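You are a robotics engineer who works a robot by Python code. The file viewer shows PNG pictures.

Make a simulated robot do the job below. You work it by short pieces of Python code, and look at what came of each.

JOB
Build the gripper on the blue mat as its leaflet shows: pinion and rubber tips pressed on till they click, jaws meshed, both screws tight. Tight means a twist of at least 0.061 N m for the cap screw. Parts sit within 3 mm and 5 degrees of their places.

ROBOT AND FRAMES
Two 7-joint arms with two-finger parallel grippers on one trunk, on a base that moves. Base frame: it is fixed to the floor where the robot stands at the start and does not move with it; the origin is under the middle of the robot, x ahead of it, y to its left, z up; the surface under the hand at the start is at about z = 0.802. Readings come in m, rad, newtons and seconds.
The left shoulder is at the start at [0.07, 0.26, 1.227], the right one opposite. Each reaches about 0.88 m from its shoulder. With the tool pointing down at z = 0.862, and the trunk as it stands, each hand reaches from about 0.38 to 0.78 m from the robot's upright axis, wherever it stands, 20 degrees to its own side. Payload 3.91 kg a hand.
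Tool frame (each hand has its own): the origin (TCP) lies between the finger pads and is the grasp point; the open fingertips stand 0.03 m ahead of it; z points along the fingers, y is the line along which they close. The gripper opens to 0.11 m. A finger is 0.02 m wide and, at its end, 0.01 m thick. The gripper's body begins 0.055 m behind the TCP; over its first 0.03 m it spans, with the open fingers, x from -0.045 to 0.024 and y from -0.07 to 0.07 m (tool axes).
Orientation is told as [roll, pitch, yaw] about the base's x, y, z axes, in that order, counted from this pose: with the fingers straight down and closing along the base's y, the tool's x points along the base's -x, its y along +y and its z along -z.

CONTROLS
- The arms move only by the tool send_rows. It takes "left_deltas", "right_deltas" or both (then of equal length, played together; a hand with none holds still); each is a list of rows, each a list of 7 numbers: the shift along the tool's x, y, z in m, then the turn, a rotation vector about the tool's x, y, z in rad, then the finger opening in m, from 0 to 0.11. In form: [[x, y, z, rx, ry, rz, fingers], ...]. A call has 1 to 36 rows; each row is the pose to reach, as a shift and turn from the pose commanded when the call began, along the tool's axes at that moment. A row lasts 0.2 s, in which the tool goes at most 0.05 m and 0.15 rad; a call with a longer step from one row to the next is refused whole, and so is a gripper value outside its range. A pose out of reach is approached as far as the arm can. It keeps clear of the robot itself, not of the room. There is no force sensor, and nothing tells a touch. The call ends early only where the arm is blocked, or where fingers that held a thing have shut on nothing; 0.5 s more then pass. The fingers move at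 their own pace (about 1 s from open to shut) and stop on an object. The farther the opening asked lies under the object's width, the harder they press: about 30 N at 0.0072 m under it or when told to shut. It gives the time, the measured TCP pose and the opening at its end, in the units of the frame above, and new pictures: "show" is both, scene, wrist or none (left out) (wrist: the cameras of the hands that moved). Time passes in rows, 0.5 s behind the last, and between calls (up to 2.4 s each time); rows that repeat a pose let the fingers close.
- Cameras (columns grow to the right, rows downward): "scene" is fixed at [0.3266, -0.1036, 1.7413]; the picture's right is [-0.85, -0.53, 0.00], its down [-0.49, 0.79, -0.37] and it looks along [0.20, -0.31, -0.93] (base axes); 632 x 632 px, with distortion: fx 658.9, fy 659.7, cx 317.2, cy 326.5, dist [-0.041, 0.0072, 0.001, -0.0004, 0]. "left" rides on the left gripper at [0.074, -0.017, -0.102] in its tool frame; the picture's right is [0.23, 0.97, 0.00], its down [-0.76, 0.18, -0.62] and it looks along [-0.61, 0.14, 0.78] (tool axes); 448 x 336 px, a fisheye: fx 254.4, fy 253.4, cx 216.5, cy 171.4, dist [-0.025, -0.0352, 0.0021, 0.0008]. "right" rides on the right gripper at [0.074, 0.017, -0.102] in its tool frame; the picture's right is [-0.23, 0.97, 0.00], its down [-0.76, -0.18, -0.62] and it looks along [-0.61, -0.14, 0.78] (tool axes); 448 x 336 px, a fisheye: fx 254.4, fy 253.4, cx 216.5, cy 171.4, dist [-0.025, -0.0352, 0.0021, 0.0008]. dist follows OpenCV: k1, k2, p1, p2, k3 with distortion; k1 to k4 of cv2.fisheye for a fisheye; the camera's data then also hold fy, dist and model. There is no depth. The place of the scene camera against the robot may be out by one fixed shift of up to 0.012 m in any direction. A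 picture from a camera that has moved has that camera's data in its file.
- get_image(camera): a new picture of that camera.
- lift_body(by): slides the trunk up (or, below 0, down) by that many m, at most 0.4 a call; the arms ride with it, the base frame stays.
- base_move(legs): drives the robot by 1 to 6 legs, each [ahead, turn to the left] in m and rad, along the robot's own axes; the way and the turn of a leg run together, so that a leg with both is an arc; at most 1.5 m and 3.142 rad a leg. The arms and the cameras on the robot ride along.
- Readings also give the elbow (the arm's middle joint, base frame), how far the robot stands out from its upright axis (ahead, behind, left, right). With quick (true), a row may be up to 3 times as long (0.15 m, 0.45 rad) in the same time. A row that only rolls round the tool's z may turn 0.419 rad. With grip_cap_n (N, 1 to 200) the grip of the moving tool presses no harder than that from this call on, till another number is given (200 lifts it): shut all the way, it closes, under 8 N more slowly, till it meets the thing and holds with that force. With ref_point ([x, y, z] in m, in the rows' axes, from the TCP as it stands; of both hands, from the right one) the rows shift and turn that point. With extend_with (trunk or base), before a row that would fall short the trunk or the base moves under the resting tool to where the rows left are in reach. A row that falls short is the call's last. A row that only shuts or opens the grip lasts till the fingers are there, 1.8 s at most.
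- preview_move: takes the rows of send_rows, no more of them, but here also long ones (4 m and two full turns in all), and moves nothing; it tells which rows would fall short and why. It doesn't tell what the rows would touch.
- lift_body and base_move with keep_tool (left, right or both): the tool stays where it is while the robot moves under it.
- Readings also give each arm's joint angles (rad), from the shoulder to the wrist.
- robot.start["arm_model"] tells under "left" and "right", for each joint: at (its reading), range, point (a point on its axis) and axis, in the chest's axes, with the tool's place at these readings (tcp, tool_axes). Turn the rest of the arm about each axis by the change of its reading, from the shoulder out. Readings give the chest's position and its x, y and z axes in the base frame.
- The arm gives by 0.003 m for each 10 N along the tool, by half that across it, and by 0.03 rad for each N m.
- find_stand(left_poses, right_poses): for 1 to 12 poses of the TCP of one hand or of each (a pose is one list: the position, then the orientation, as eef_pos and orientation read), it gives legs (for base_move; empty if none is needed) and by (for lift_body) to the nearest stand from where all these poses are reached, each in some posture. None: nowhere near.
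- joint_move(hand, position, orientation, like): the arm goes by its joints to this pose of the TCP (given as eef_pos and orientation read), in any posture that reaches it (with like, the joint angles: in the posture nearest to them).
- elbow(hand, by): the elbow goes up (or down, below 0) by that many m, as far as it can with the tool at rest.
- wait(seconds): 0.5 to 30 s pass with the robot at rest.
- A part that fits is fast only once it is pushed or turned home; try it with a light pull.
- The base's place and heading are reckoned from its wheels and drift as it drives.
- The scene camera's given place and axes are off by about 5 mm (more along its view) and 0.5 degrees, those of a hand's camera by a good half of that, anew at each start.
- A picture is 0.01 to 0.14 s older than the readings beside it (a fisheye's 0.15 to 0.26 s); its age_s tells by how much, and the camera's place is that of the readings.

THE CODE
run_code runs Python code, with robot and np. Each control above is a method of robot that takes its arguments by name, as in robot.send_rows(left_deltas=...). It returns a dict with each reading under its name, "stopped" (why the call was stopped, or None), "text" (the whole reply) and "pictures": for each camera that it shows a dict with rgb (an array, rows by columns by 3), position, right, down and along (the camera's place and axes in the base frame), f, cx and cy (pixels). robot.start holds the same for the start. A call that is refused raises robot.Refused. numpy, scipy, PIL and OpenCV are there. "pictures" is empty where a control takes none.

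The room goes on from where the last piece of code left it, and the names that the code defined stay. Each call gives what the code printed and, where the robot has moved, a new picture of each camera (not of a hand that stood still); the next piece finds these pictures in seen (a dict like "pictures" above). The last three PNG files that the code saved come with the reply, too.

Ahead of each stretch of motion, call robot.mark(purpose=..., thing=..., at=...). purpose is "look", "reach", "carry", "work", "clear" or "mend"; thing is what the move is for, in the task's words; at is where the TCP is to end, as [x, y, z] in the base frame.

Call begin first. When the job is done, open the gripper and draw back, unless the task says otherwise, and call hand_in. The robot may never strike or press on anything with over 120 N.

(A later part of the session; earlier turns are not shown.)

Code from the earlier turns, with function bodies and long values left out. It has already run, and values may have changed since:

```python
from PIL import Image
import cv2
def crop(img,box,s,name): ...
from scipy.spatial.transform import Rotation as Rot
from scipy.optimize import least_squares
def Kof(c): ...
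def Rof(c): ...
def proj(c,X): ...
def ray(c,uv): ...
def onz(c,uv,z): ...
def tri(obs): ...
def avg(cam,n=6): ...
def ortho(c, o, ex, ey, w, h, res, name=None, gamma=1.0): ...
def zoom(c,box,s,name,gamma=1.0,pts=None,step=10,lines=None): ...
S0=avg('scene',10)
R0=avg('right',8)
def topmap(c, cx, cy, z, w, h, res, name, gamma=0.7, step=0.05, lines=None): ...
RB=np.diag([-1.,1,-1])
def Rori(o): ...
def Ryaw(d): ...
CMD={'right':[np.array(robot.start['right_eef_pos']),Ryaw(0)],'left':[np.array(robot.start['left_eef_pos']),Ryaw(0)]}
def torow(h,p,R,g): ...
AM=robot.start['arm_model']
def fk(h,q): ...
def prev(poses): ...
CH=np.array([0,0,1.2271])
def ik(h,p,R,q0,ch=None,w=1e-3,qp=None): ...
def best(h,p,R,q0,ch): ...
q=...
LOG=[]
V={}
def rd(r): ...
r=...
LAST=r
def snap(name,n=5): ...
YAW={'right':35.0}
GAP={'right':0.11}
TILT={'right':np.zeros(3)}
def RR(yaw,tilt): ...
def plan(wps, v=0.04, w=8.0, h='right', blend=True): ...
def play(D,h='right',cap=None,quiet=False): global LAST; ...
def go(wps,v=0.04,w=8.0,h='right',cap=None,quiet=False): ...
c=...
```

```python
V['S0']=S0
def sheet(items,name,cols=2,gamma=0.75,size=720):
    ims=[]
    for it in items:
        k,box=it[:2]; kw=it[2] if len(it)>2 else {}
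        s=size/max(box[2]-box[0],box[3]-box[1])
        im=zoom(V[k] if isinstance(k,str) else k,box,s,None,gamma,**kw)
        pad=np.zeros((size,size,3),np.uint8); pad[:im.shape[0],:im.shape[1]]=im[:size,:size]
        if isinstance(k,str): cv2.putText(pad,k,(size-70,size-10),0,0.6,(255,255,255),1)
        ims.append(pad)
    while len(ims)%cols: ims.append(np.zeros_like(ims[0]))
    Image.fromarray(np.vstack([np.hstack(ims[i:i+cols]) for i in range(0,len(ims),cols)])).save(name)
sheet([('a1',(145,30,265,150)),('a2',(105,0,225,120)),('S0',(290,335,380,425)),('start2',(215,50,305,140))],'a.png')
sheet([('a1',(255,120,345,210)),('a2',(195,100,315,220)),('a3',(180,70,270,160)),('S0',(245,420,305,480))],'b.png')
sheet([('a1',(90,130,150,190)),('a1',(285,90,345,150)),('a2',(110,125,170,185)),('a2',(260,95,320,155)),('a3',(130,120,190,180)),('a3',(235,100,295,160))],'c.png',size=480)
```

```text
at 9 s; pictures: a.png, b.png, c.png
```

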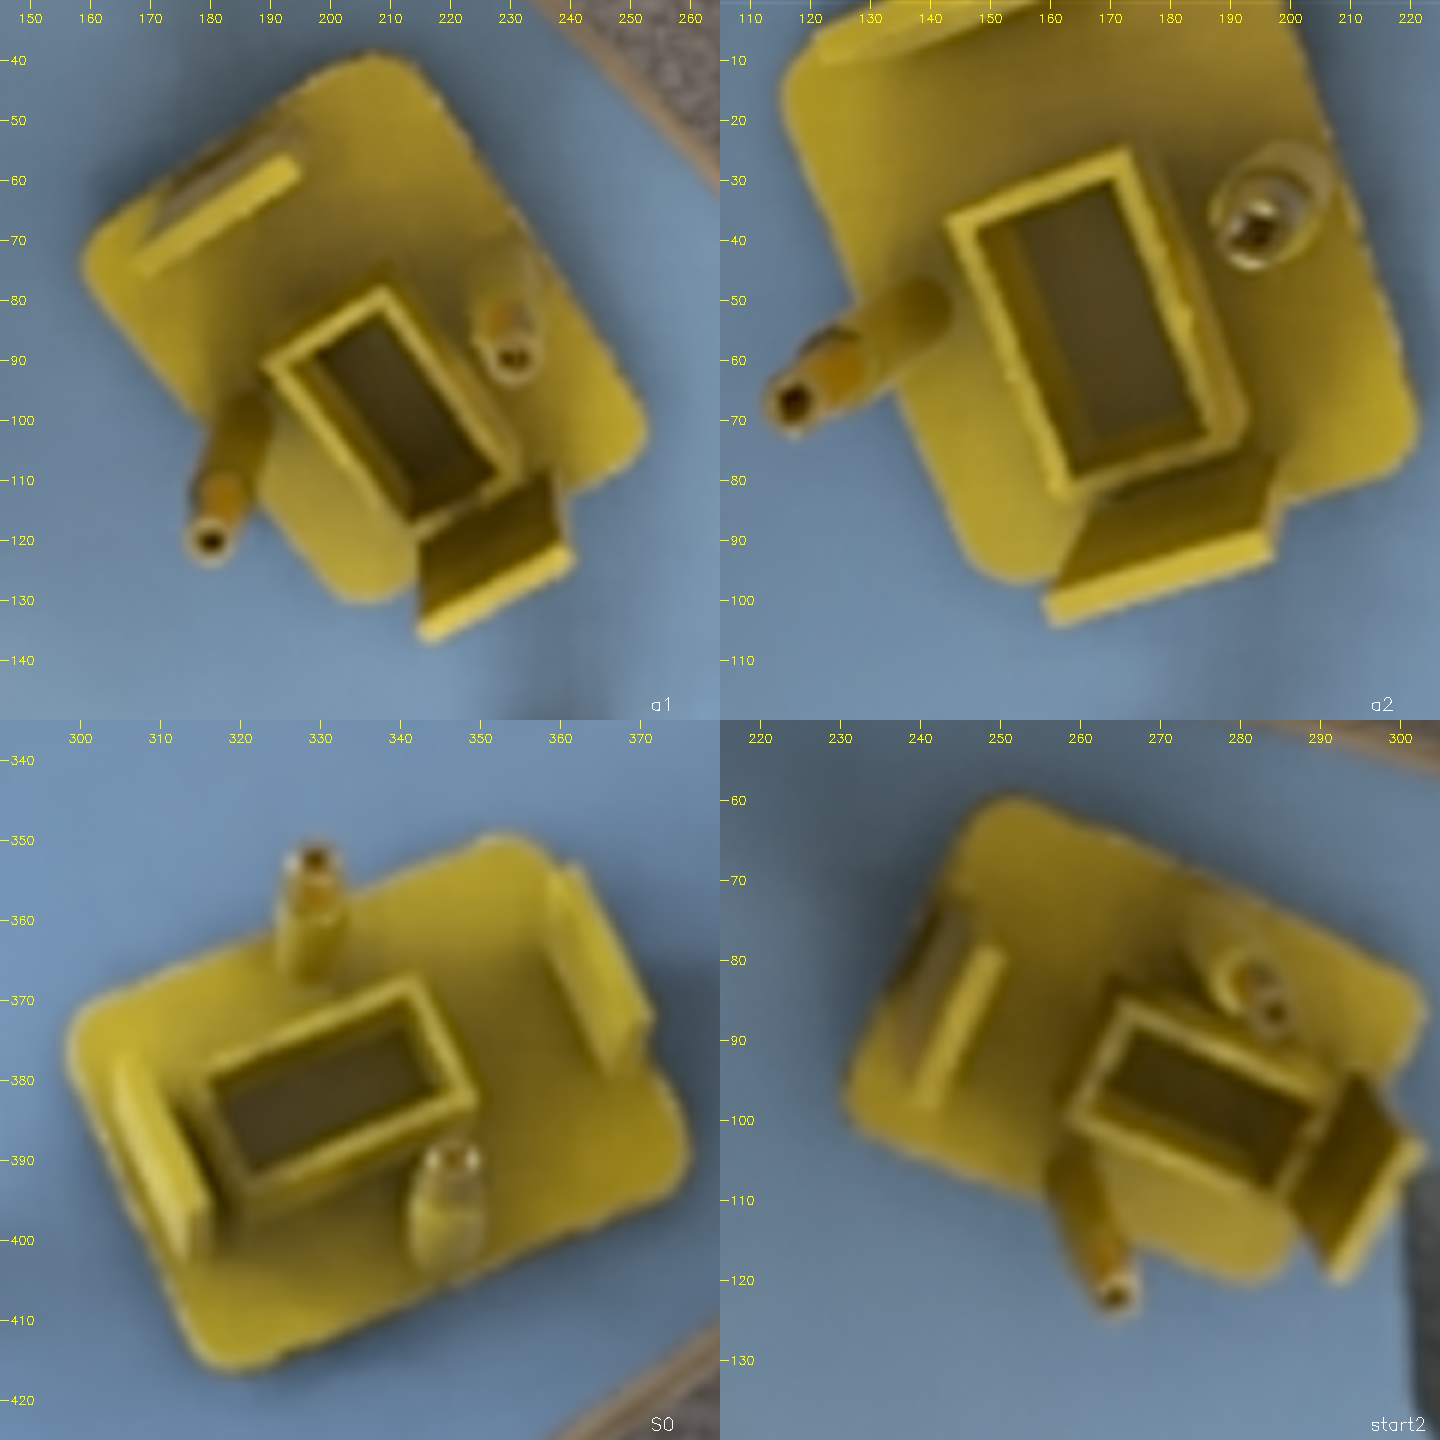

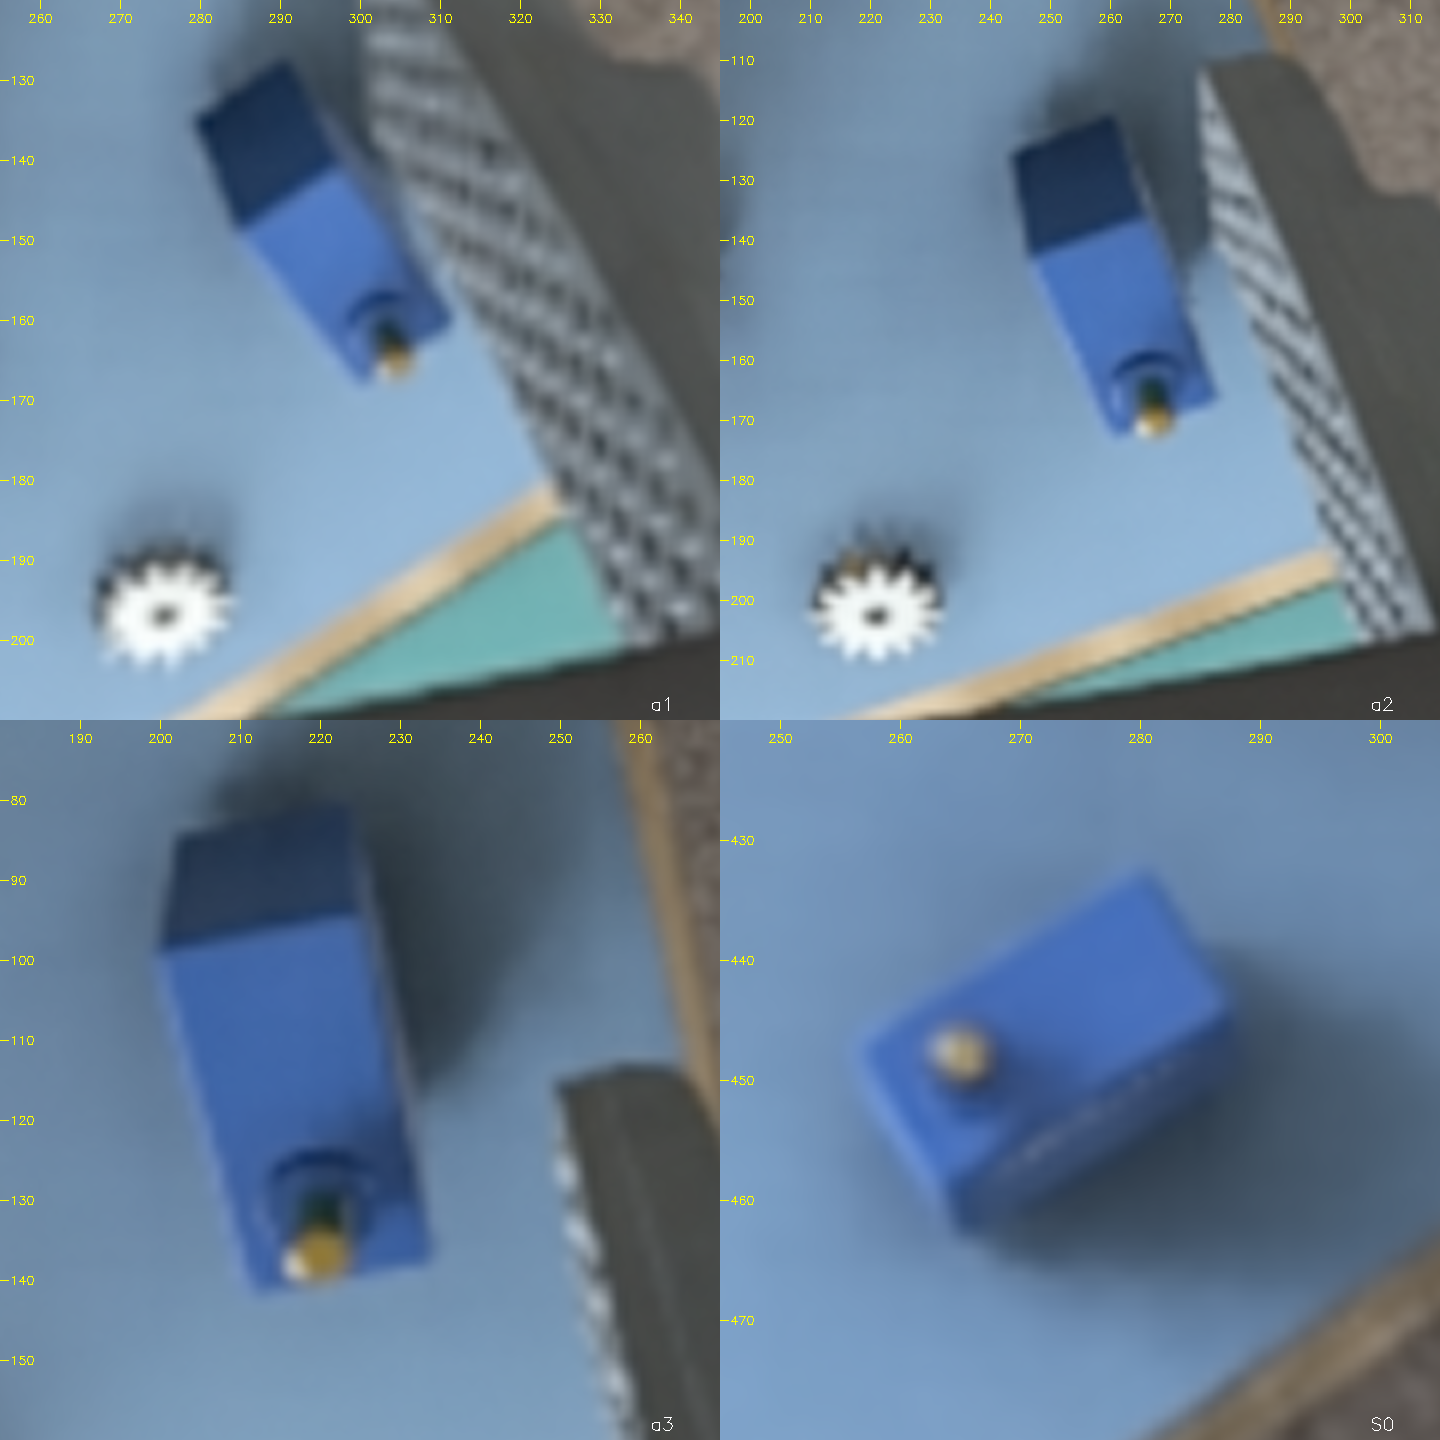

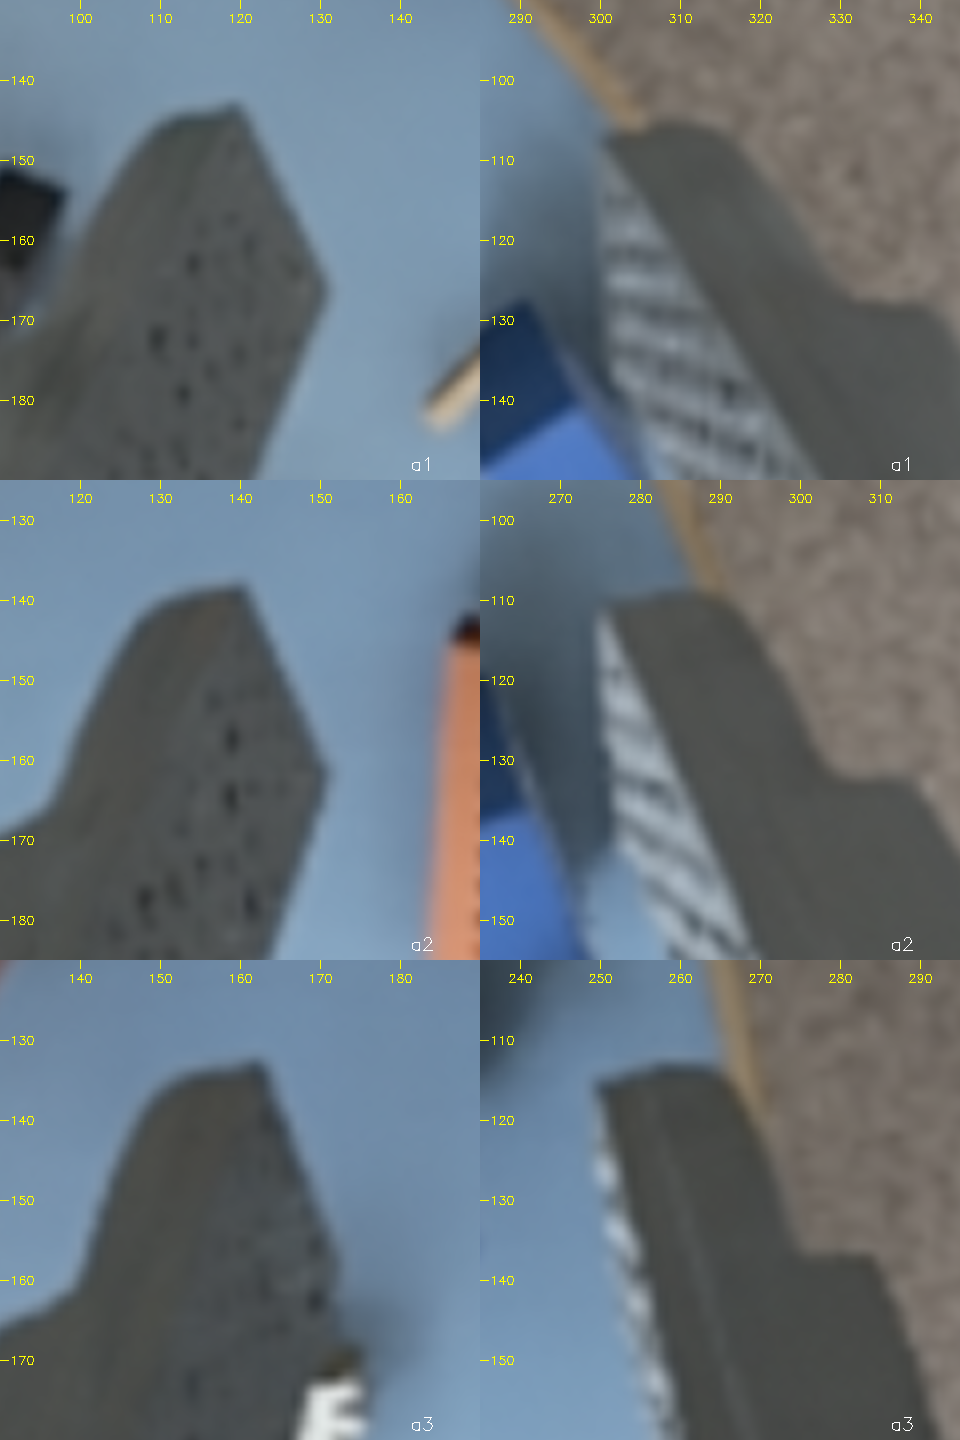

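```python
from scipy.ndimage import map_coordinates, gaussian_filter1d
HE_T=np.array([0.0739,0.0167,-0.1017]); HE_R=Rot.from_rotvec([-0.4777,-0.6035,1.7240]).as_matrix()
PAR={}; PRI={}; OBS={}
def setp(n,v,s,mean=None):
    PAR[n]=np.atleast_1d(np.array(v,float)); PRI[n]=(PAR[n].copy() if mean is None else np.atleast_1d(np.array(mean,float)),np.ones(len(PAR[n]))*np.array(s,float))
def rv(v): return cv2.Rodrigues(np.asarray(v,float))[0]
def addview(k,usecmd=True,sig=None):
    c=V[k]; Rc=Rot.from_matrix(Rof(c)).as_matrix()@HE_R.T
    Rs=[Rc,Rori(c['rd']['o'])]; ps=[c['position']-Rc@HE_T,c['rd']['p']]; w=[1,1]
    if 'cmd' in c and usecmd: Rs.append(c['cmd'][1]); ps.append(c['cmd'][0]); w.append(WCMD)
    c['tp']=np.average(ps,0,w); c['tR']=Rot.from_matrix(Rs).mean(w).as_matrix()
    setp('v_'+k,np.zeros(6),sig if sig is not None else [.3,.3,.3,1.3,1.3,1.3])
WCMD=2
def tool(k,P):
    d=P['v_'+k]*1e-3; return V[k]['tp']+d[:3], rv(d[3:])@V[k]['tR']
def cam(k,P=None):
    P=PAR if P is None else P
    c=dict(V[k])
    if c['model']=='fisheye':
        p,R=tool(k,P); e=P['he']*1e-3
        c['position']=p+R@(HE_T+e[:3]); Rc=R@rv(e[3:])@HE_R
        e=P['kin']; c['f']=c['f']+e[0]; c['fy']=c['fy']+e[0]+e[1]; c['cx']+=e[2]; c['cy']+=e[3]
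    else:
        e=P['sc']*1e-3; c['position']=c['position']+e[:3]; Rc=rv(e[3:])@SC_R
    c['right'],c['down'],c['along']=Rc.T
    return c
SC_R=Rot.from_matrix(Rof(S0)).as_matrix()
setp('he',np.zeros(6),[3,3,3,6,6,6]); setp('sc',np.zeros(6),[10,10,12,10,10,10]); setp('kin',np.zeros(4),[.5,.1,.5,.5])
class Rec(dict):
    def __init__(s,d): s.d=d; s.used=[]
    def __getitem__(s,k):
        if k not in s.used: s.used.append(k)
        return s.d[k]
def solve(free=None,it=6,show=True):
    free=list(PAR) if free is None else free
    ix={}; n=0
    for k in free: ix[k]=n; n+=len(PAR[k])
    blocks=[]
    for name,f in OBS.items():
        if not hasattr(f,'used'):
            rec=Rec(PAR); f(rec); f.used=rec.used
        u=[k for k in f.used if k in ix]
        if u: blocks.append((name,f,u))
    for _ in range(it):
        Hh=np.zeros((n,n)); b=np.zeros(n); tot=0; cnt=0
        for k in free:
            m,s=PRI[k]; i=np.arange(ix[k],ix[k]+len(m)); Hh[i,i]+=1/s**2; b[i]+=(PAR[k]-m)/s**2
        for name,f,u in blocks:
            r=f(PAR); J=[]; I=[]
            if len(r)==0: continue
            for k in u:
                for j in range(len(PAR[k])):
                    if PRI[k][1][j]<1e-3: continue
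                    o=PAR[k][j]; PAR[k][j]=o+1e-3; J.append((f(PAR)-r)/1e-3); PAR[k][j]=o; I.append(ix[k]+j)
            if not I: continue
            J=np.array(J).T; w=1/(1+(r/getattr(f,'c',2.0))**2)
            Hh[np.ix_(I,I)]+=J.T@(J*w[:,None]); b[I]+=J.T@(r*w); tot+=(w*r*r).sum(); cnt+=len(r)
        d=-np.linalg.solve(Hh,b)
        for k in free: PAR[k]+=d[ix[k]:ix[k]+len(PAR[k])]
        if np.abs(d).max()<0.01: break
    sd=np.sqrt(np.diag(np.linalg.inv(Hh)))
    for k in free: SD[k]=sd[ix[k]:ix[k]+len(PAR[k])]
    if show: print('rms',np.sqrt(tot/max(cnt,1)).round(2),'n',cnt)
SD={}
def pp(*ks):
    for k in ks: print(k,PAR[k].round(2),'+-',SD.get(k,np.zeros(1)).round(2))
def blob(k,uv,r=3):
    g=np.asarray(V[k]['rgb'],float).mean(2); x0,y0=int(round(uv[0])),int(round(uv[1]))
    ys,xs=np.mgrid[y0-r:y0+r+1,x0-r:x0+r+1]; m=np.hypot(xs-uv[0],ys-uv[1])<=r+.3; xs,ys=xs[m],ys[m]; z=g[ys,xs]
    s=least_squares(lambda a:a[0]-a[1]*np.exp(-((xs-a[2])**2+(ys-a[3])**2)/(2*a[4]**2))-z,[z.max(),np.ptp(z),uv[0],uv[1],r/2.2])
    return s.x[2:4]
def addpt(name,k,uv,sig=0.35):
    uv=np.array(uv,float)
    OBS[('pt',name,k)]=lambda P:(proj(cam(k,P),P[name]*1e-3)[0]-uv)/sig
def point(name,obs,r=None,sig=0.35):
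    obs={k:(blob(k,uv,r) if r else np.array(uv,float)) for k,uv in obs.items()}
    if name not in PAR: setp(name,tri([(cam(k),uv) for k,uv in obs.items()])[0]*1e3,100)
    for k,uv in obs.items(): addpt(name,k,uv,sig)
for k in ['start2','a1','a2','a3']: addview(k)
addview('start',sig=[2,2,.6,1.5,1.5,4]); PRI['v_start2'][1][:]=[.6,.6,.6,2,2,2]
point('post1',dict(S0=(329.4,352.3),start=(267,146),start2=(264.4,122),a1=(180.2,120.2),a2=(117.3,66.8)))
point('post2',dict(S0=(346.6,389.6),start=(286.6,113.4),start2=(284.1,86.6),a1=(230.3,89.7),a2=(193.8,38.9)))
point('shaft',dict(S0=(265.1,447.7),start=(357.6,130),a1=(304.3,165.1),a2=(267.4,170.4),a3=(219.9,137.0)),sig=.45)
point('pin',dict(S0=(207.5,430.6),a1=(275.6,196.9),a2=(221.1,202.6)),r=2)
point('ch1',dict(S0=(342.5,287),start=(199.8,164.2),a1=(89.3,105.7),a2=(33,41.5)),r=3)
point('ch2',dict(S0=(374,307.8),start=(193.6,136),a1=(100.3,65.1)),r=3)
point('frh',dict(S0=(333.5,220.2),start=(164.5,199.2),a1=(35.7,131.5)),sig=.5)
point('sc1',dict(S0=(205,283.7),a1=(139.7,221.8),a2=(58.3,195.6)),r=4,sig=.5)
point('sc2',dict(S0=(220.2,274.5),a1=(126.2,213.8),a2=(45.5,182.3)),r=4,sig=.5)
for n in ('ch1','ch2'):
    point(n,dict(start2=blob('start2',proj(cam('start2'),onz(cam('a1'),{'ch1':(89.3,105.7),'ch2':(100.3,65.1)}[n],0.805))[0],4)),r=3)
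setp('fing',[10,30,0],[.6,.7,.3]) # half width, tip z, extra half gap
def addfing(k,sx,sy,uv,sig=0.4):
    uv=np.array(uv,float)
    def f(P):
        p,R=tool(k,P); a=P['fing']*1e-3
        return (proj(cam(k,P),p+R@np.array([sx*a[0],sy*(V[k]['rd']['g']/2+a[2]),a[1]]))[0]-uv)/sig
    OBS[('fing',k,sx,sy)]=f
addfing('a1',1,-1,(119.8,142.6)); addfing('a1',-1,-1,(131.3,166.3)); addfing('a1',1,1,(299.8,107.0)); addfing('a1',-1,1,(301,134.5),1.5)
addfing('a2',1,-1,(140.6,137.6)); addfing('a2',-1,-1,(151.3,161.8)); addfing('a2',1,1,(274.6,110.8)); addfing('a2',-1,1,(276.6,139),1.5)
addfing('a3',1,-1,(162.6,132.2)); addfing('a3',-1,-1,(172.4,158),.8); addfing('a3',1,1,(249.2,115.2))
solve(it=10); pp(*PAR)
for n,f in OBS.items(): 
    if np.abs(f(PAR)).max()>1.2: print(n,f(PAR).round(1))
```

```text
rms 0.54 n 94
he [  0.26   4.26   2.3   -1.85   0.91 -11.6 ] +- [0.55 0.5  0.96 2.99 2.84 2.3 ]
sc [-2.05  0.01  7.83 -2.16 -2.94  0.35] +- [5.32 4.94 6.73 5.96 5.75 3.21]
kin [-0.18  0.01 -0.19 -0.02] +- [0.47 0.1  0.47 0.47]
v_start2 [ 0.81 -0.41  0.07 -0.22 -1.68 -0.96] +- [0.51 0.51 0.57 1.78 1.74 1.86]
v_a1 [-0.3   0.05 -0.04  0.11  0.56  0.54] +- [0.26 0.26 0.27 1.14 1.14 1.1 ]
v_a2 [-0.03  0.24  0.04  0.03  0.02 -0.1 ] +- [0.25 0.25 0.28 1.21 1.22 1.13]
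v_a3 [ 0.14 -0.19 -0.04 -0.26 -0.18 -0.09] +- [0.28 0.28 0.29 1.29 1.29 1.3 ]
v_start [-0.86  0.5   0.08  0.27  0.22  0.46] +- [0.85 0.8  0.56 1.42 1.44 2.63]
post1 [ 478.02 -379.99  858.34] +- [0.92 0.42 1.93]
post2 [ 428.87 -345.94  857.39] +- [0.62 0.4  1.9 ]
shaft [ 482.78 -218.56  846.78] +- [0.9  1.04 2.01]
pin [ 573.58 -199.57  809.18] +- [1.59 1.32 2.31]
ch1 [ 527.45 -500.94  804.78] +- [1.37 1.01 2.33]
ch2 [ 467.02 -495.78  805.26] +- [1.32 1.15 3.1 ]
frh [ 604.54 -599.39  799.92] +- [2.36 2.02 3.29]
sc1 [ 710.2  -386.53  817.08] +- [2.58 0.97 2.47]
sc2 [ 699.02 -412.21  817.24] +- [2.5  1.01 2.47]
fing [ 9.54 29.91  0.47] +- [0.13 0.68 0.21]
('pt', 'post1', 'a1') [-0.3 -1.2]
('pt', 'post2', 'start2') [-0.8  1.5]
('pt', 'shaft', 'a3') [-3.4 -0.3]
('pt', 'ch2', 'start2') [337.3 430.4]
('fing', 'a3', 1, -1) [1.3 0.3]
at 9 s; pictures: none, as the robot has not moved
```

```python
del OBS[('pt','ch2','start2')]
def Rz(d):
    a=np.radians(d); return np.array([[np.cos(a),-np.sin(a),0],[np.sin(a),np.cos(a),0],[0,0,1]])
PARENT={}
def frame(pose,k,P):
    # pose param: x,y,z (mm), yaw, tiltx, tilty (deg); returns t (mm), R
    a=P[pose]; R=Rz(a[3])@rv(np.radians([a[4],a[5],0])); t=a[:3].copy(); par=PARENT.get(pose,'mat')
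    if par=='mat': t=t+[0,0,P['mat'][0]]
    elif par=='hand':
        p,Rt=tool(k,P); Rh=Rt@RB; t=p*1e3+Rh@t; R=Rh@R
    elif par!='world':
        t0,R0_=frame(par,k,P); t=t0+R0_@t; R=R0_@R
    return t,R
def W(pose,X,k=None,P=None):
    t,R=frame(pose,k,PAR if P is None else P); return (np.asarray(X,float)@R.T+t)*1e-3
def seg(a,b,n=10,m=0.12): 
    s=np.linspace(m,1-m,n)[:,None]; return np.array(a,float)*(1-s)+np.array(b,float)*s
def circ(u,v,z,r,n=20,a0=0,a1=360):
    a=np.radians(np.linspace(a0,a1,n,endpoint=(a1-a0)<360)); return np.stack([u+r*np.cos(a),v+r*np.sin(a),np.full(n,float(z))],1)
def rect(E,nm,u0,u1,v0,v1,z,nu=10,nv=6,mu=.1,mv=.15):
    E[nm+'v-']=seg((u0,v0,z),(u1,v0,z),nu,mu); E[nm+'v+']=seg((u0,v1,z),(u1,v1,z),nu,mu)
    E[nm+'u-']=seg((u0,v0,z),(u0,v1,z),nv,mv); E[nm+'u+']=seg((u1,v0,z),(u1,v1,z),nv,mv)
def verts(E,nm,u0,u1,v0,v1,z0,z1,n=6):
    for a,u in (('-',u0),('+',u1)):
        for b,v in (('-',v0),('+',v1)): E[nm+a+b]=seg((u,v,z0),(u,v,z1),n,.2)
def hit(o,X,box,e=0.0):
    lo=np.array(box[0::2],float)-e; hi=np.array(box[1::2],float)+e; d=X-o; d=np.where(np.abs(d)<1e-9,1e-9,d)
    a=(lo-o)/d; b=(hi-o)/d; t0=np.minimum(a,b).max(1); t1=np.maximum(a,b).min(1)
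    return (t0<t1)&(t0<1)&(t1>0)
SHAPE={}
def visible(k,Xw,objs):
    c=cam(k); ok=np.ones(len(Xw),bool)
    for sh,pose in objs:
        t,R=frame(pose,k,PAR); o=(c['position']*1e3-t)@R; X=(Xw*1e3-t)@R
        for b in SHAPE[sh](PAR[sh])[1]: ok&=~hit(o,X,b,-0.15)
    if c['model']=='fisheye':
        p,Rt=tool(k,PAR); o=(c['position']-p)@Rt*1e3; X=(Xw-p)@Rt*1e3; g=V[k]['rd']['g']*500+.5
        for b in [(-10,10,g,g+11,-55,30),(-10,10,-g-11,-g,-55,30),(-11,11,g,g+15,-55,6),(-11,11,-g-15,-g,-55,6),(-45,25,-75,75,-90,-54)]: ok&=~hit(o,X,b,1.0)
    uv=proj(c,Xw); h,w=c['rgb'].shape[:2]
    return ok&(uv[:,0]>3)&(uv[:,0]<w-4)&(uv[:,1]>3)&(uv[:,1]<h-4)
EDG={}
import re
def edges(k,sh,pose,use='.*',rad=1.5,others=(),sig=0.45,thr=6,mask=None):
    c=cam(k); E=SHAPE[sh](PAR[sh])[0]; sel={}; UV=[]; N=[]
    if 'spl' not in V[k]:
        from scipy.ndimage import spline_filter
        V[k]['spl']=[spline_filter(np.asarray(V[k]['rgb'][...,i],float)) for i in range(3)]
    ts=np.arange(-rad-.5,rad+.51,0.1)
    for nm,X in E.items():
        if not re.fullmatch(use,nm): continue
        Xw=W(pose,X,k); uv=proj(c,Xw); ok=visible(k,Xw,[(sh,pose)]+list(others))
        if mask is not None: ok&=mask(nm,X,uv)
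        T=np.gradient(uv,axis=0); n=np.stack([-T[:,1],T[:,0]],1); n/=np.linalg.norm(n,axis=1,keepdims=True)+1e-12
        Q=uv[:,None]+n[:,None]*ts[None,:,None]
        I=np.stack([map_coordinates(s,[Q[...,1],Q[...,0]],order=3,prefilter=False,mode='nearest') for s in V[k]['spl']],-1)
        G=np.linalg.norm(I[:,10:]-I[:,:-10],axis=2); j=G.argmax(1); ok&=(j>0)&(j<G.shape[1]-1)&(G.max(1)>thr)
        if ok.any(): sel[nm]=np.where(ok)[0]; UV.append((uv+n*ts[5:-5][j][:,None])[ok]); N.append(n[ok])
    key=('e',k,sh,pose)
    if not sel: OBS.pop(key,None); EDG.pop(key,None); return 0
    UV=np.vstack(UV); N=np.vstack(N); EDG[key]=(UV,sel)
    def f(P):
        E=SHAPE[sh](P[sh])[0]; X=np.vstack([E[nm][i] for nm,i in sel.items()])
        return ((proj(cam(k,P),W(pose,X,k,P))-UV)*N).sum(1)/sig
    f.c=1.2; OBS[key]=f
    return len(UV)
def over(k,objs,box=None,use='.*',dots=True,mg=8):
    c=cam(k); L=[]; 
    for sh,pose in objs:
        for nm,X in SHAPE[sh](PAR[sh])[0].items():
            if not re.fullmatch(use,nm): continue
            Xw=W(pose,X,k); ok=visible(k,Xw,objs)
            for i in range(len(X)-1):
                if ok[i] and ok[i+1]: L.append(Xw[i:i+2])
    if box is None:
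        uv=proj(c,np.vstack(L)); m=(uv.min(0)+uv.max(0))/2; r=np.ptp(uv,axis=0).max()/2+mg; box=tuple(int(a) for a in (m[0]-r,m[1]-r,m[0]+r,m[1]+r))
    return (c,box,dict(lines=L))
def s_servo(d):
    L,Wd,H,us,hs,rs=d; E={}
    rect(E,'top',-L/2,L/2,-Wd/2,Wd/2,H); rect(E,'bot',-L/2,L/2,-Wd/2,Wd/2,0); verts(E,'ver',-L/2,L/2,-Wd/2,Wd/2,0,H); E['shaft']=circ(us,0,hs,rs,12)
    return E,[(-L/2,L/2,-Wd/2,Wd/2,0,H),(us-4,us+4,-4,4,H,hs-2)]
def s_base(d):
    L,Wd,T,pc,pl,pw,pt,ph,wu,wt,wv,wh,pv,pz,pr=d; E={}
    rect(E,'plt',-L/2,L/2,-Wd/2,Wd/2,T,16,12,.14,.18)
    rect(E,'pin',pc-pl/2,pc+pl/2,-pw/2,pw/2,ph); rect(E,'pout',pc-pl/2-pt,pc+pl/2+pt,-pw/2-pt,pw/2+pt,ph)
    B=[(-L/2,L/2,-Wd/2,Wd/2,0,T)]
    for s,n in ((1,'P'),(-1,'M')):
        rect(E,'wall'+n,s*wu-wt/2,s*wu+wt/2,-wv,wv,wh,2,10,.4,.1); B.append((s*wu-wt/2,s*wu+wt/2,-wv,wv,0,wh))
        E['post'+n]=circ(0,s*pv,pz,pr,14); E['hole'+n]=circ(0,s*pv,pz,2.0,10); B+= [(-5.5,5.5,s*pv-5.5,s*pv+5.5,0,wh),(-3,3,s*pv-3,s*pv+3,0,pz-1)]
    return E,B
SHAPE['servo']=s_servo; SHAPE['base']=s_base
setp('mat',[802.],1.0)
setp('servo',[40,20,36,12,46,2.9],2); setp('base',[100,76,4,12,42,22,2.5,20,45,4,16,42,30,56,3.5],3)
FL=[50,50,1e-4,20,1e-4,1e-4]
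setp('B0',[453.4,-363,0,55.3,0,0],FL)
for k,uvs in dict(a3=[(199.8,98.8),(224.7,94),(234.2,137.4),(211.6,141.9)]).items(): print(onz(cam(k),uvs,0.836))
for nm,o in dict(c1=dict(a3=(199.8,98.8),a2=(246.8,143),a1=(285,149)),c2=dict(a3=(224.7,94),a2=(265.5,136),a1=(297.2,140.3)),w=dict(a1=(216.3,137.5),a2=(160.5,104.7),a3=(104.5,35)),p=dict(a1=(188.7,90.6),a2=(142.3,36.7),S0=(341.8,367)),p2=dict(a1=(209,77.7),a2=(172.8,24.5),S0=(349.8,383))).items():
    X,e=tri([(cam(k),uv) for k,uv in o.items()]); t,R=frame('B0',None,PAR); print(nm,X,e,(X*1e3-t)@R)
setp('SV0',[477.3,-229,0,64,0,0],FL)
sheet([over('a1',[('base','B0')]),over('a2',[('base','B0')]),over('a2',[('servo','SV0')]),over('a3',[('servo','SV0')])],'a.png')
```

```text
[[ 0.4772 -0.2487  0.836 ]
 [ 0.4601 -0.2404  0.836 ]
 [ 0.4766 -0.2052  0.836 ]
 [ 0.494  -0.213   0.836 ]]
c1 [ 0.4781 -0.2485  0.8345] [array([-0.73,  0.11]), array([0.44, 0.08]), array([ 0.04, -0.23])] [108.1921  44.847   32.4537]
c2 [ 0.4614 -0.2399  0.8332] [array([-1.07,  0.12]), array([ 0.52, -0.16]), array([ 0.2 , -0.12])] [105.7255  63.5224  31.2255]
w [ 0.4931 -0.3341  0.8421] [array([-0.22,  0.31]), array([-0.57,  0.52]), array([ 1.31, -0.79])] [ 46.3986 -16.1734  40.1111]
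p [ 0.4572 -0.3813  0.8245] [array([ 0.2 , -0.24]), array([0.53, 0.04]), array([-0.1, -0.5])] [-12.8983 -13.5433  22.4973]
p2 [ 0.4345 -0.3664  0.8248] [array([ 0.27, -0.51]), array([0.28, 0.37]), array([-0.12, -0.45])] [-13.5384  13.6524  22.7924]
at 9 s; pictures: a.png
```

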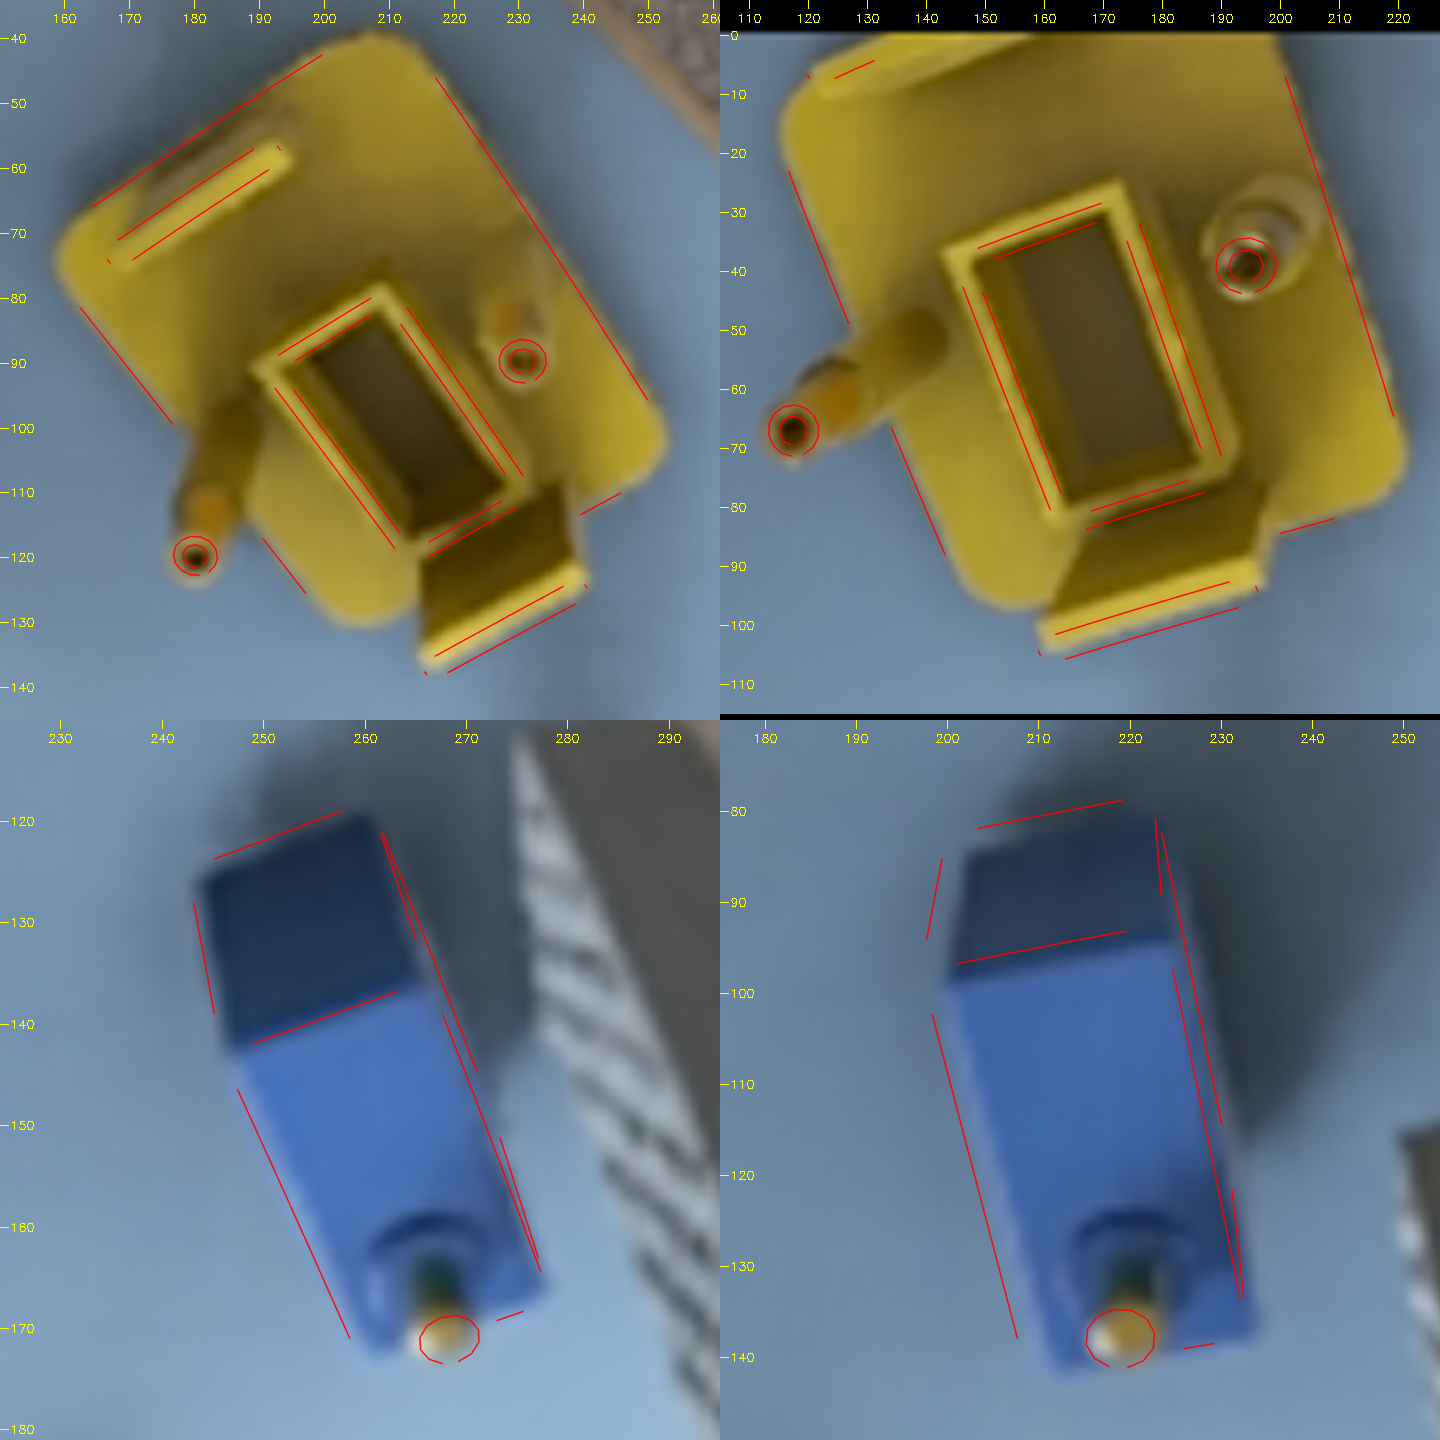

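```python
from scipy.ndimage import spline_filter
def prep(k):
    a=np.asarray(V[k]['rgb'],float); Y=a@[.299,.587,.114]
    V[k]['spl']=[spline_filter(x) for x in (Y,0.45*(a[...,2]-Y),0.45*(a[...,0]-Y))]
for k in V: prep(k)
setp('base',[100,76,4,10.5,42,22,2.5,22,44.5,4,16,40,30,56,3.8],3); setp('servo',[40,20,33,11,45,2.9],2); PAR['SV0'][:2]=[477.6,-226.8]
def tie(name,pose,fn,k=None,sig=0.1): OBS[('tie',name)]=lambda P:(W(pose,fn(P),k,P)*1e3-P[name])/sig
tie('post1','B0',lambda P:[0,-P['base'][12],P['base'][13]]); tie('post2','B0',lambda P:[0,P['base'][12],P['base'][13]]); tie('shaft','SV0',lambda P:[P['servo'][3],0,P['servo'][4]])
for n in ('post1','post2','shaft'): OBS[('tie',n)].c=100
for rad in (2,1.5,1.2,1.0):
    for k in ('S0','start','start2','a1','a2','a3'):
        edges(k,'base','B0','(plt|pin|pout|wall|hole).*',min(rad,1.5),sig=.6 if k.startswith('a') else .8)
        edges(k,'servo','SV0','(top|bot|ver).*' if not k.startswith('a') else 'top.*|botu-|ver--',rad,sig=.6 if k.startswith('a') else .8)
    solve()
pp(*PAR)
sheet([over('a1',[('base','B0')]),over('a2',[('base','B0')]),over('a3',[('base','B0')]),over('a3',[('servo','SV0')])],'a.png')
```

```text
rms 0.4 n 1107
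rms 0.38 n 1169
rms 0.38 n 1194
rms 0.37 n 1196
he [  0.66   4.34   1.58  -1.49   0.29 -12.28] +- [0.44 0.35 0.78 2.28 2.38 2.1 ]
sc [-4.04  1.21 10.83 -2.85 -3.69  3.45] +- [3.89 3.46 3.22 3.79 4.1  2.4 ]
kin [-0.23  0.02 -0.2   0.03] +- [0.42 0.1  0.45 0.45]
v_start2 [ 1.19 -0.43 -0.33 -1.43 -1.79 -1.3 ] +- [0.47 0.46 0.5  1.58 1.62 1.48]
v_a1 [-0.53  0.06 -0.01  0.26  0.85  1.38] +- [0.24 0.23 0.25 1.07 1.1  0.98]
v_a2 [ 0.01  0.61 -0.05  0.57  0.25  0.75] +- [0.2  0.2  0.23 1.11 1.14 0.98]
v_a3 [ 0.25 -0.56  0.1  -0.81 -0.52 -1.41] +- [0.24 0.24 0.26 1.22 1.25 1.13]
v_start [-1.4   0.1   0.36  0.5   0.01  0.18] +- [0.67 0.64 0.5  1.35 1.4  1.99]
post1 [ 478.28 -379.82  858.19] +- [0.5  0.33 0.86]
post2 [ 428.37 -345.8   858.19] +- [0.4  0.31 0.86]
shaft [ 481.65 -218.12  847.61] +- [0.51 0.65 1.06]
pin [ 573.59 -198.66  809.18] +- [0.85 0.76 1.21]
ch1 [ 528.35 -501.64  803.76] +- [1.04 0.79 1.65]
ch2 [ 467.57 -496.61  804.  ] +- [1.02 0.92 2.3 ]
frh [ 606.29 -600.76  798.46] +- [1.83 1.65 2.56]
sc1 [ 711.42 -386.05  816.74] +- [1.69 0.84 1.71]
sc2 [ 700.28 -411.89  816.85] +- [1.69 0.87 1.74]
fing [ 9.61 29.68  0.64] +- [0.12 0.63 0.19]
mat [801.4] +- [0.82]
servo [39.24 19.02 34.63 10.08 46.2   2.9 ] +- [0.26 0.16 0.4  0.51 0.81 2.  ]
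base [101.51  77.26   2.38  10.09  40.98  20.7    3.28  23.42  43.87   5.22  16.28  40.03  30.23  56.79   3.8 ] +- [0.34 0.27 0.67 0.1  0.2  0.16 0.09 0.62 0.13 0.12 0.14 0.6  0.13 0.63 3.  ]
B0 [ 453.31 -362.78    0.     55.77    0.      0.  ] +- [0.43 0.3  0.   0.14 0.   0.  ]
SV0 [ 477.26 -227.2     0.     64.66    0.      0.  ] +- [0.44 0.48 0.   0.34 0.   0.  ]
at 9 s; pictures: a.png
```

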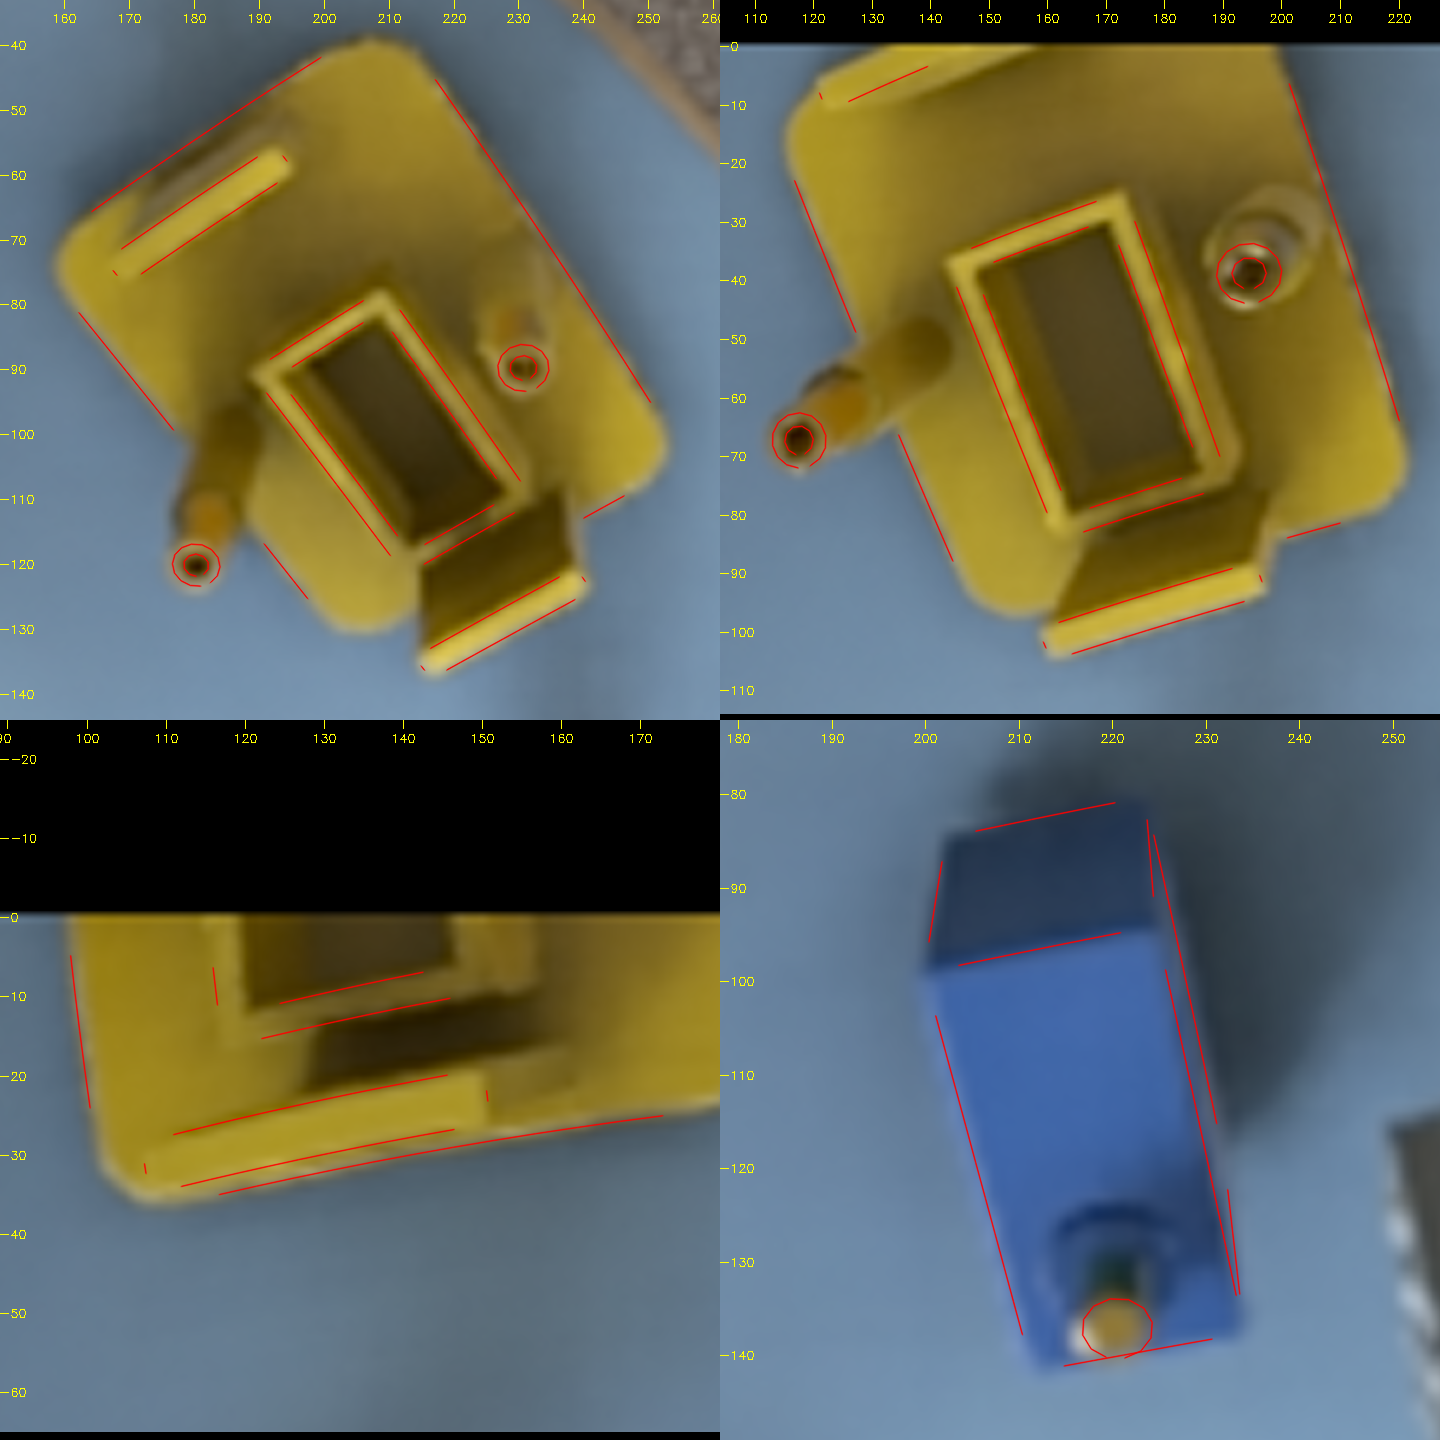

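```python
def prep(k):
    a=np.asarray(V[k]['rgb'],float); Y=a@[.299,.587,.114]
    V[k]['spl']=[spline_filter(x) for x in (Y,0.45*(a[...,2]-Y),0.45*(a[...,0]-Y))]
def edges(k,sh,pose,use='.*',rad=1.5,others=(),sig=0.6,thr=5,mask=None):
    c=cam(k); E=SHAPE[sh](PAR[sh])[0]; sel={}; UV=[]; N=[]
    if 'spl' not in V[k]: prep(k)
    ts=np.arange(-rad-.5,rad+.51,0.1)
    for nm,X in E.items():
        if not re.fullmatch(use,nm): continue
        Xw=W(pose,X,k); uv=proj(c,Xw); ok=visible(k,Xw,[(sh,pose)]+list(others))
        if mask is not None: ok&=mask(nm,X,uv)
        T=np.gradient(uv,axis=0); n=np.stack([-T[:,1],T[:,0]],1); n/=np.linalg.norm(n,axis=1,keepdims=True)+1e-12
        Q=uv[:,None]+n[:,None]*ts[None,:,None]
        I=np.stack([map_coordinates(s,[Q[...,1],Q[...,0]],order=3,prefilter=False,mode='nearest') for s in V[k]['spl']],-1)
        m=np.maximum(I[...,0].mean(1,keepdims=True),5); I[...,0]=m/2.2*(np.maximum(I[...,0],0)/m)**2.2
        G=np.linalg.norm(I[:,10:]-I[:,:-10],axis=2); j=G.argmax(1); ok&=(j>0)&(j<G.shape[1]-1)&(G.max(1)>thr)
        if ok.any(): sel[nm]=np.where(ok)[0]; UV.append((uv+n*ts[5:-5][j][:,None])[ok]); N.append(n[ok])
    key=('e',k,sh,pose)
    if not sel: OBS.pop(key,None); EDG.pop(key,None); return 0
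    UV=np.vstack(UV); N=np.vstack(N); EDG[key]=(UV,sel)
    def f(P):
        E=shp(sh,P[sh]); X=np.vstack([E[nm][i] for nm,i in sel.items()])
        return ((proj(cam(k,P),W(pose,X,k,P))-UV)*N).sum(1)/sig
    f.c=1.2; OBS[key]=f
    return len(UV)
_C={}
def shp(sh,d):
    key=(id(SHAPE[sh]),d.tobytes())
    if key not in _C:
        if len(_C)>2000: _C.clear()
        _C[key]=SHAPE[sh](d)[0]
    return _C[key]
def snap(name,n=5,usecmd=True):
    c=avg('right',n); c['rd']=rd(LAST); c['cmd']=[CMD['right'][0].copy(),CMD['right'][1].copy()]; V[name]=c; addview(name,usecmd,[.4,.4,.4,1.6,1.6,1.6])
    return c
def ssnap(name,n=5): V[name]=avg('scene',n); return V[name]
robot.start["right joints allow a turn about the tool's z of"]=None
g=W('SV0',[-8,0,54.5]); yw=PAR['SV0'][3]; print(g)
robot.mark(purpose='reach',thing='servo',at=g.tolist())
go([(g[0],g[1],0.885,yw,0.04),(g[0],g[1],g[2],yw,0.036)],v=[0.03,0.015]); snap('a4')
go([(None,None,None,None,0.0)],cap=25); snap('a5')
sheet([over('a4',[('servo','SV0')]),over('a5',[('servo','SV0')])],'a.png')
```

```text
[ 0.4738 -0.2344  0.8559]
t 10.1 cmd [ 0.4738 -0.2344  0.8559 64.6631  0.036 ] err mm [-1.2 -1.  -1.9] rot err [-0.    -0.001  0.003] gap 0.0354 q [1.67, 0.539, -2.171, 2.044, -1.037, -0.164, 1.874] chest [0.0389, 0.0002, 1.2265]
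t 11.3 cmd [ 0.4738 -0.2344  0.8559 64.6631  0.    ] err mm [-0.7 -1.4 -1.5] rot err [0.    0.    0.003] gap 0.0001 q [1.67, 0.541, -2.171, 2.042, -1.038, -0.161, 1.871] chest [0.039, 0.0001, 1.2265]
at 11 s; pictures: scene, right, a.png
```

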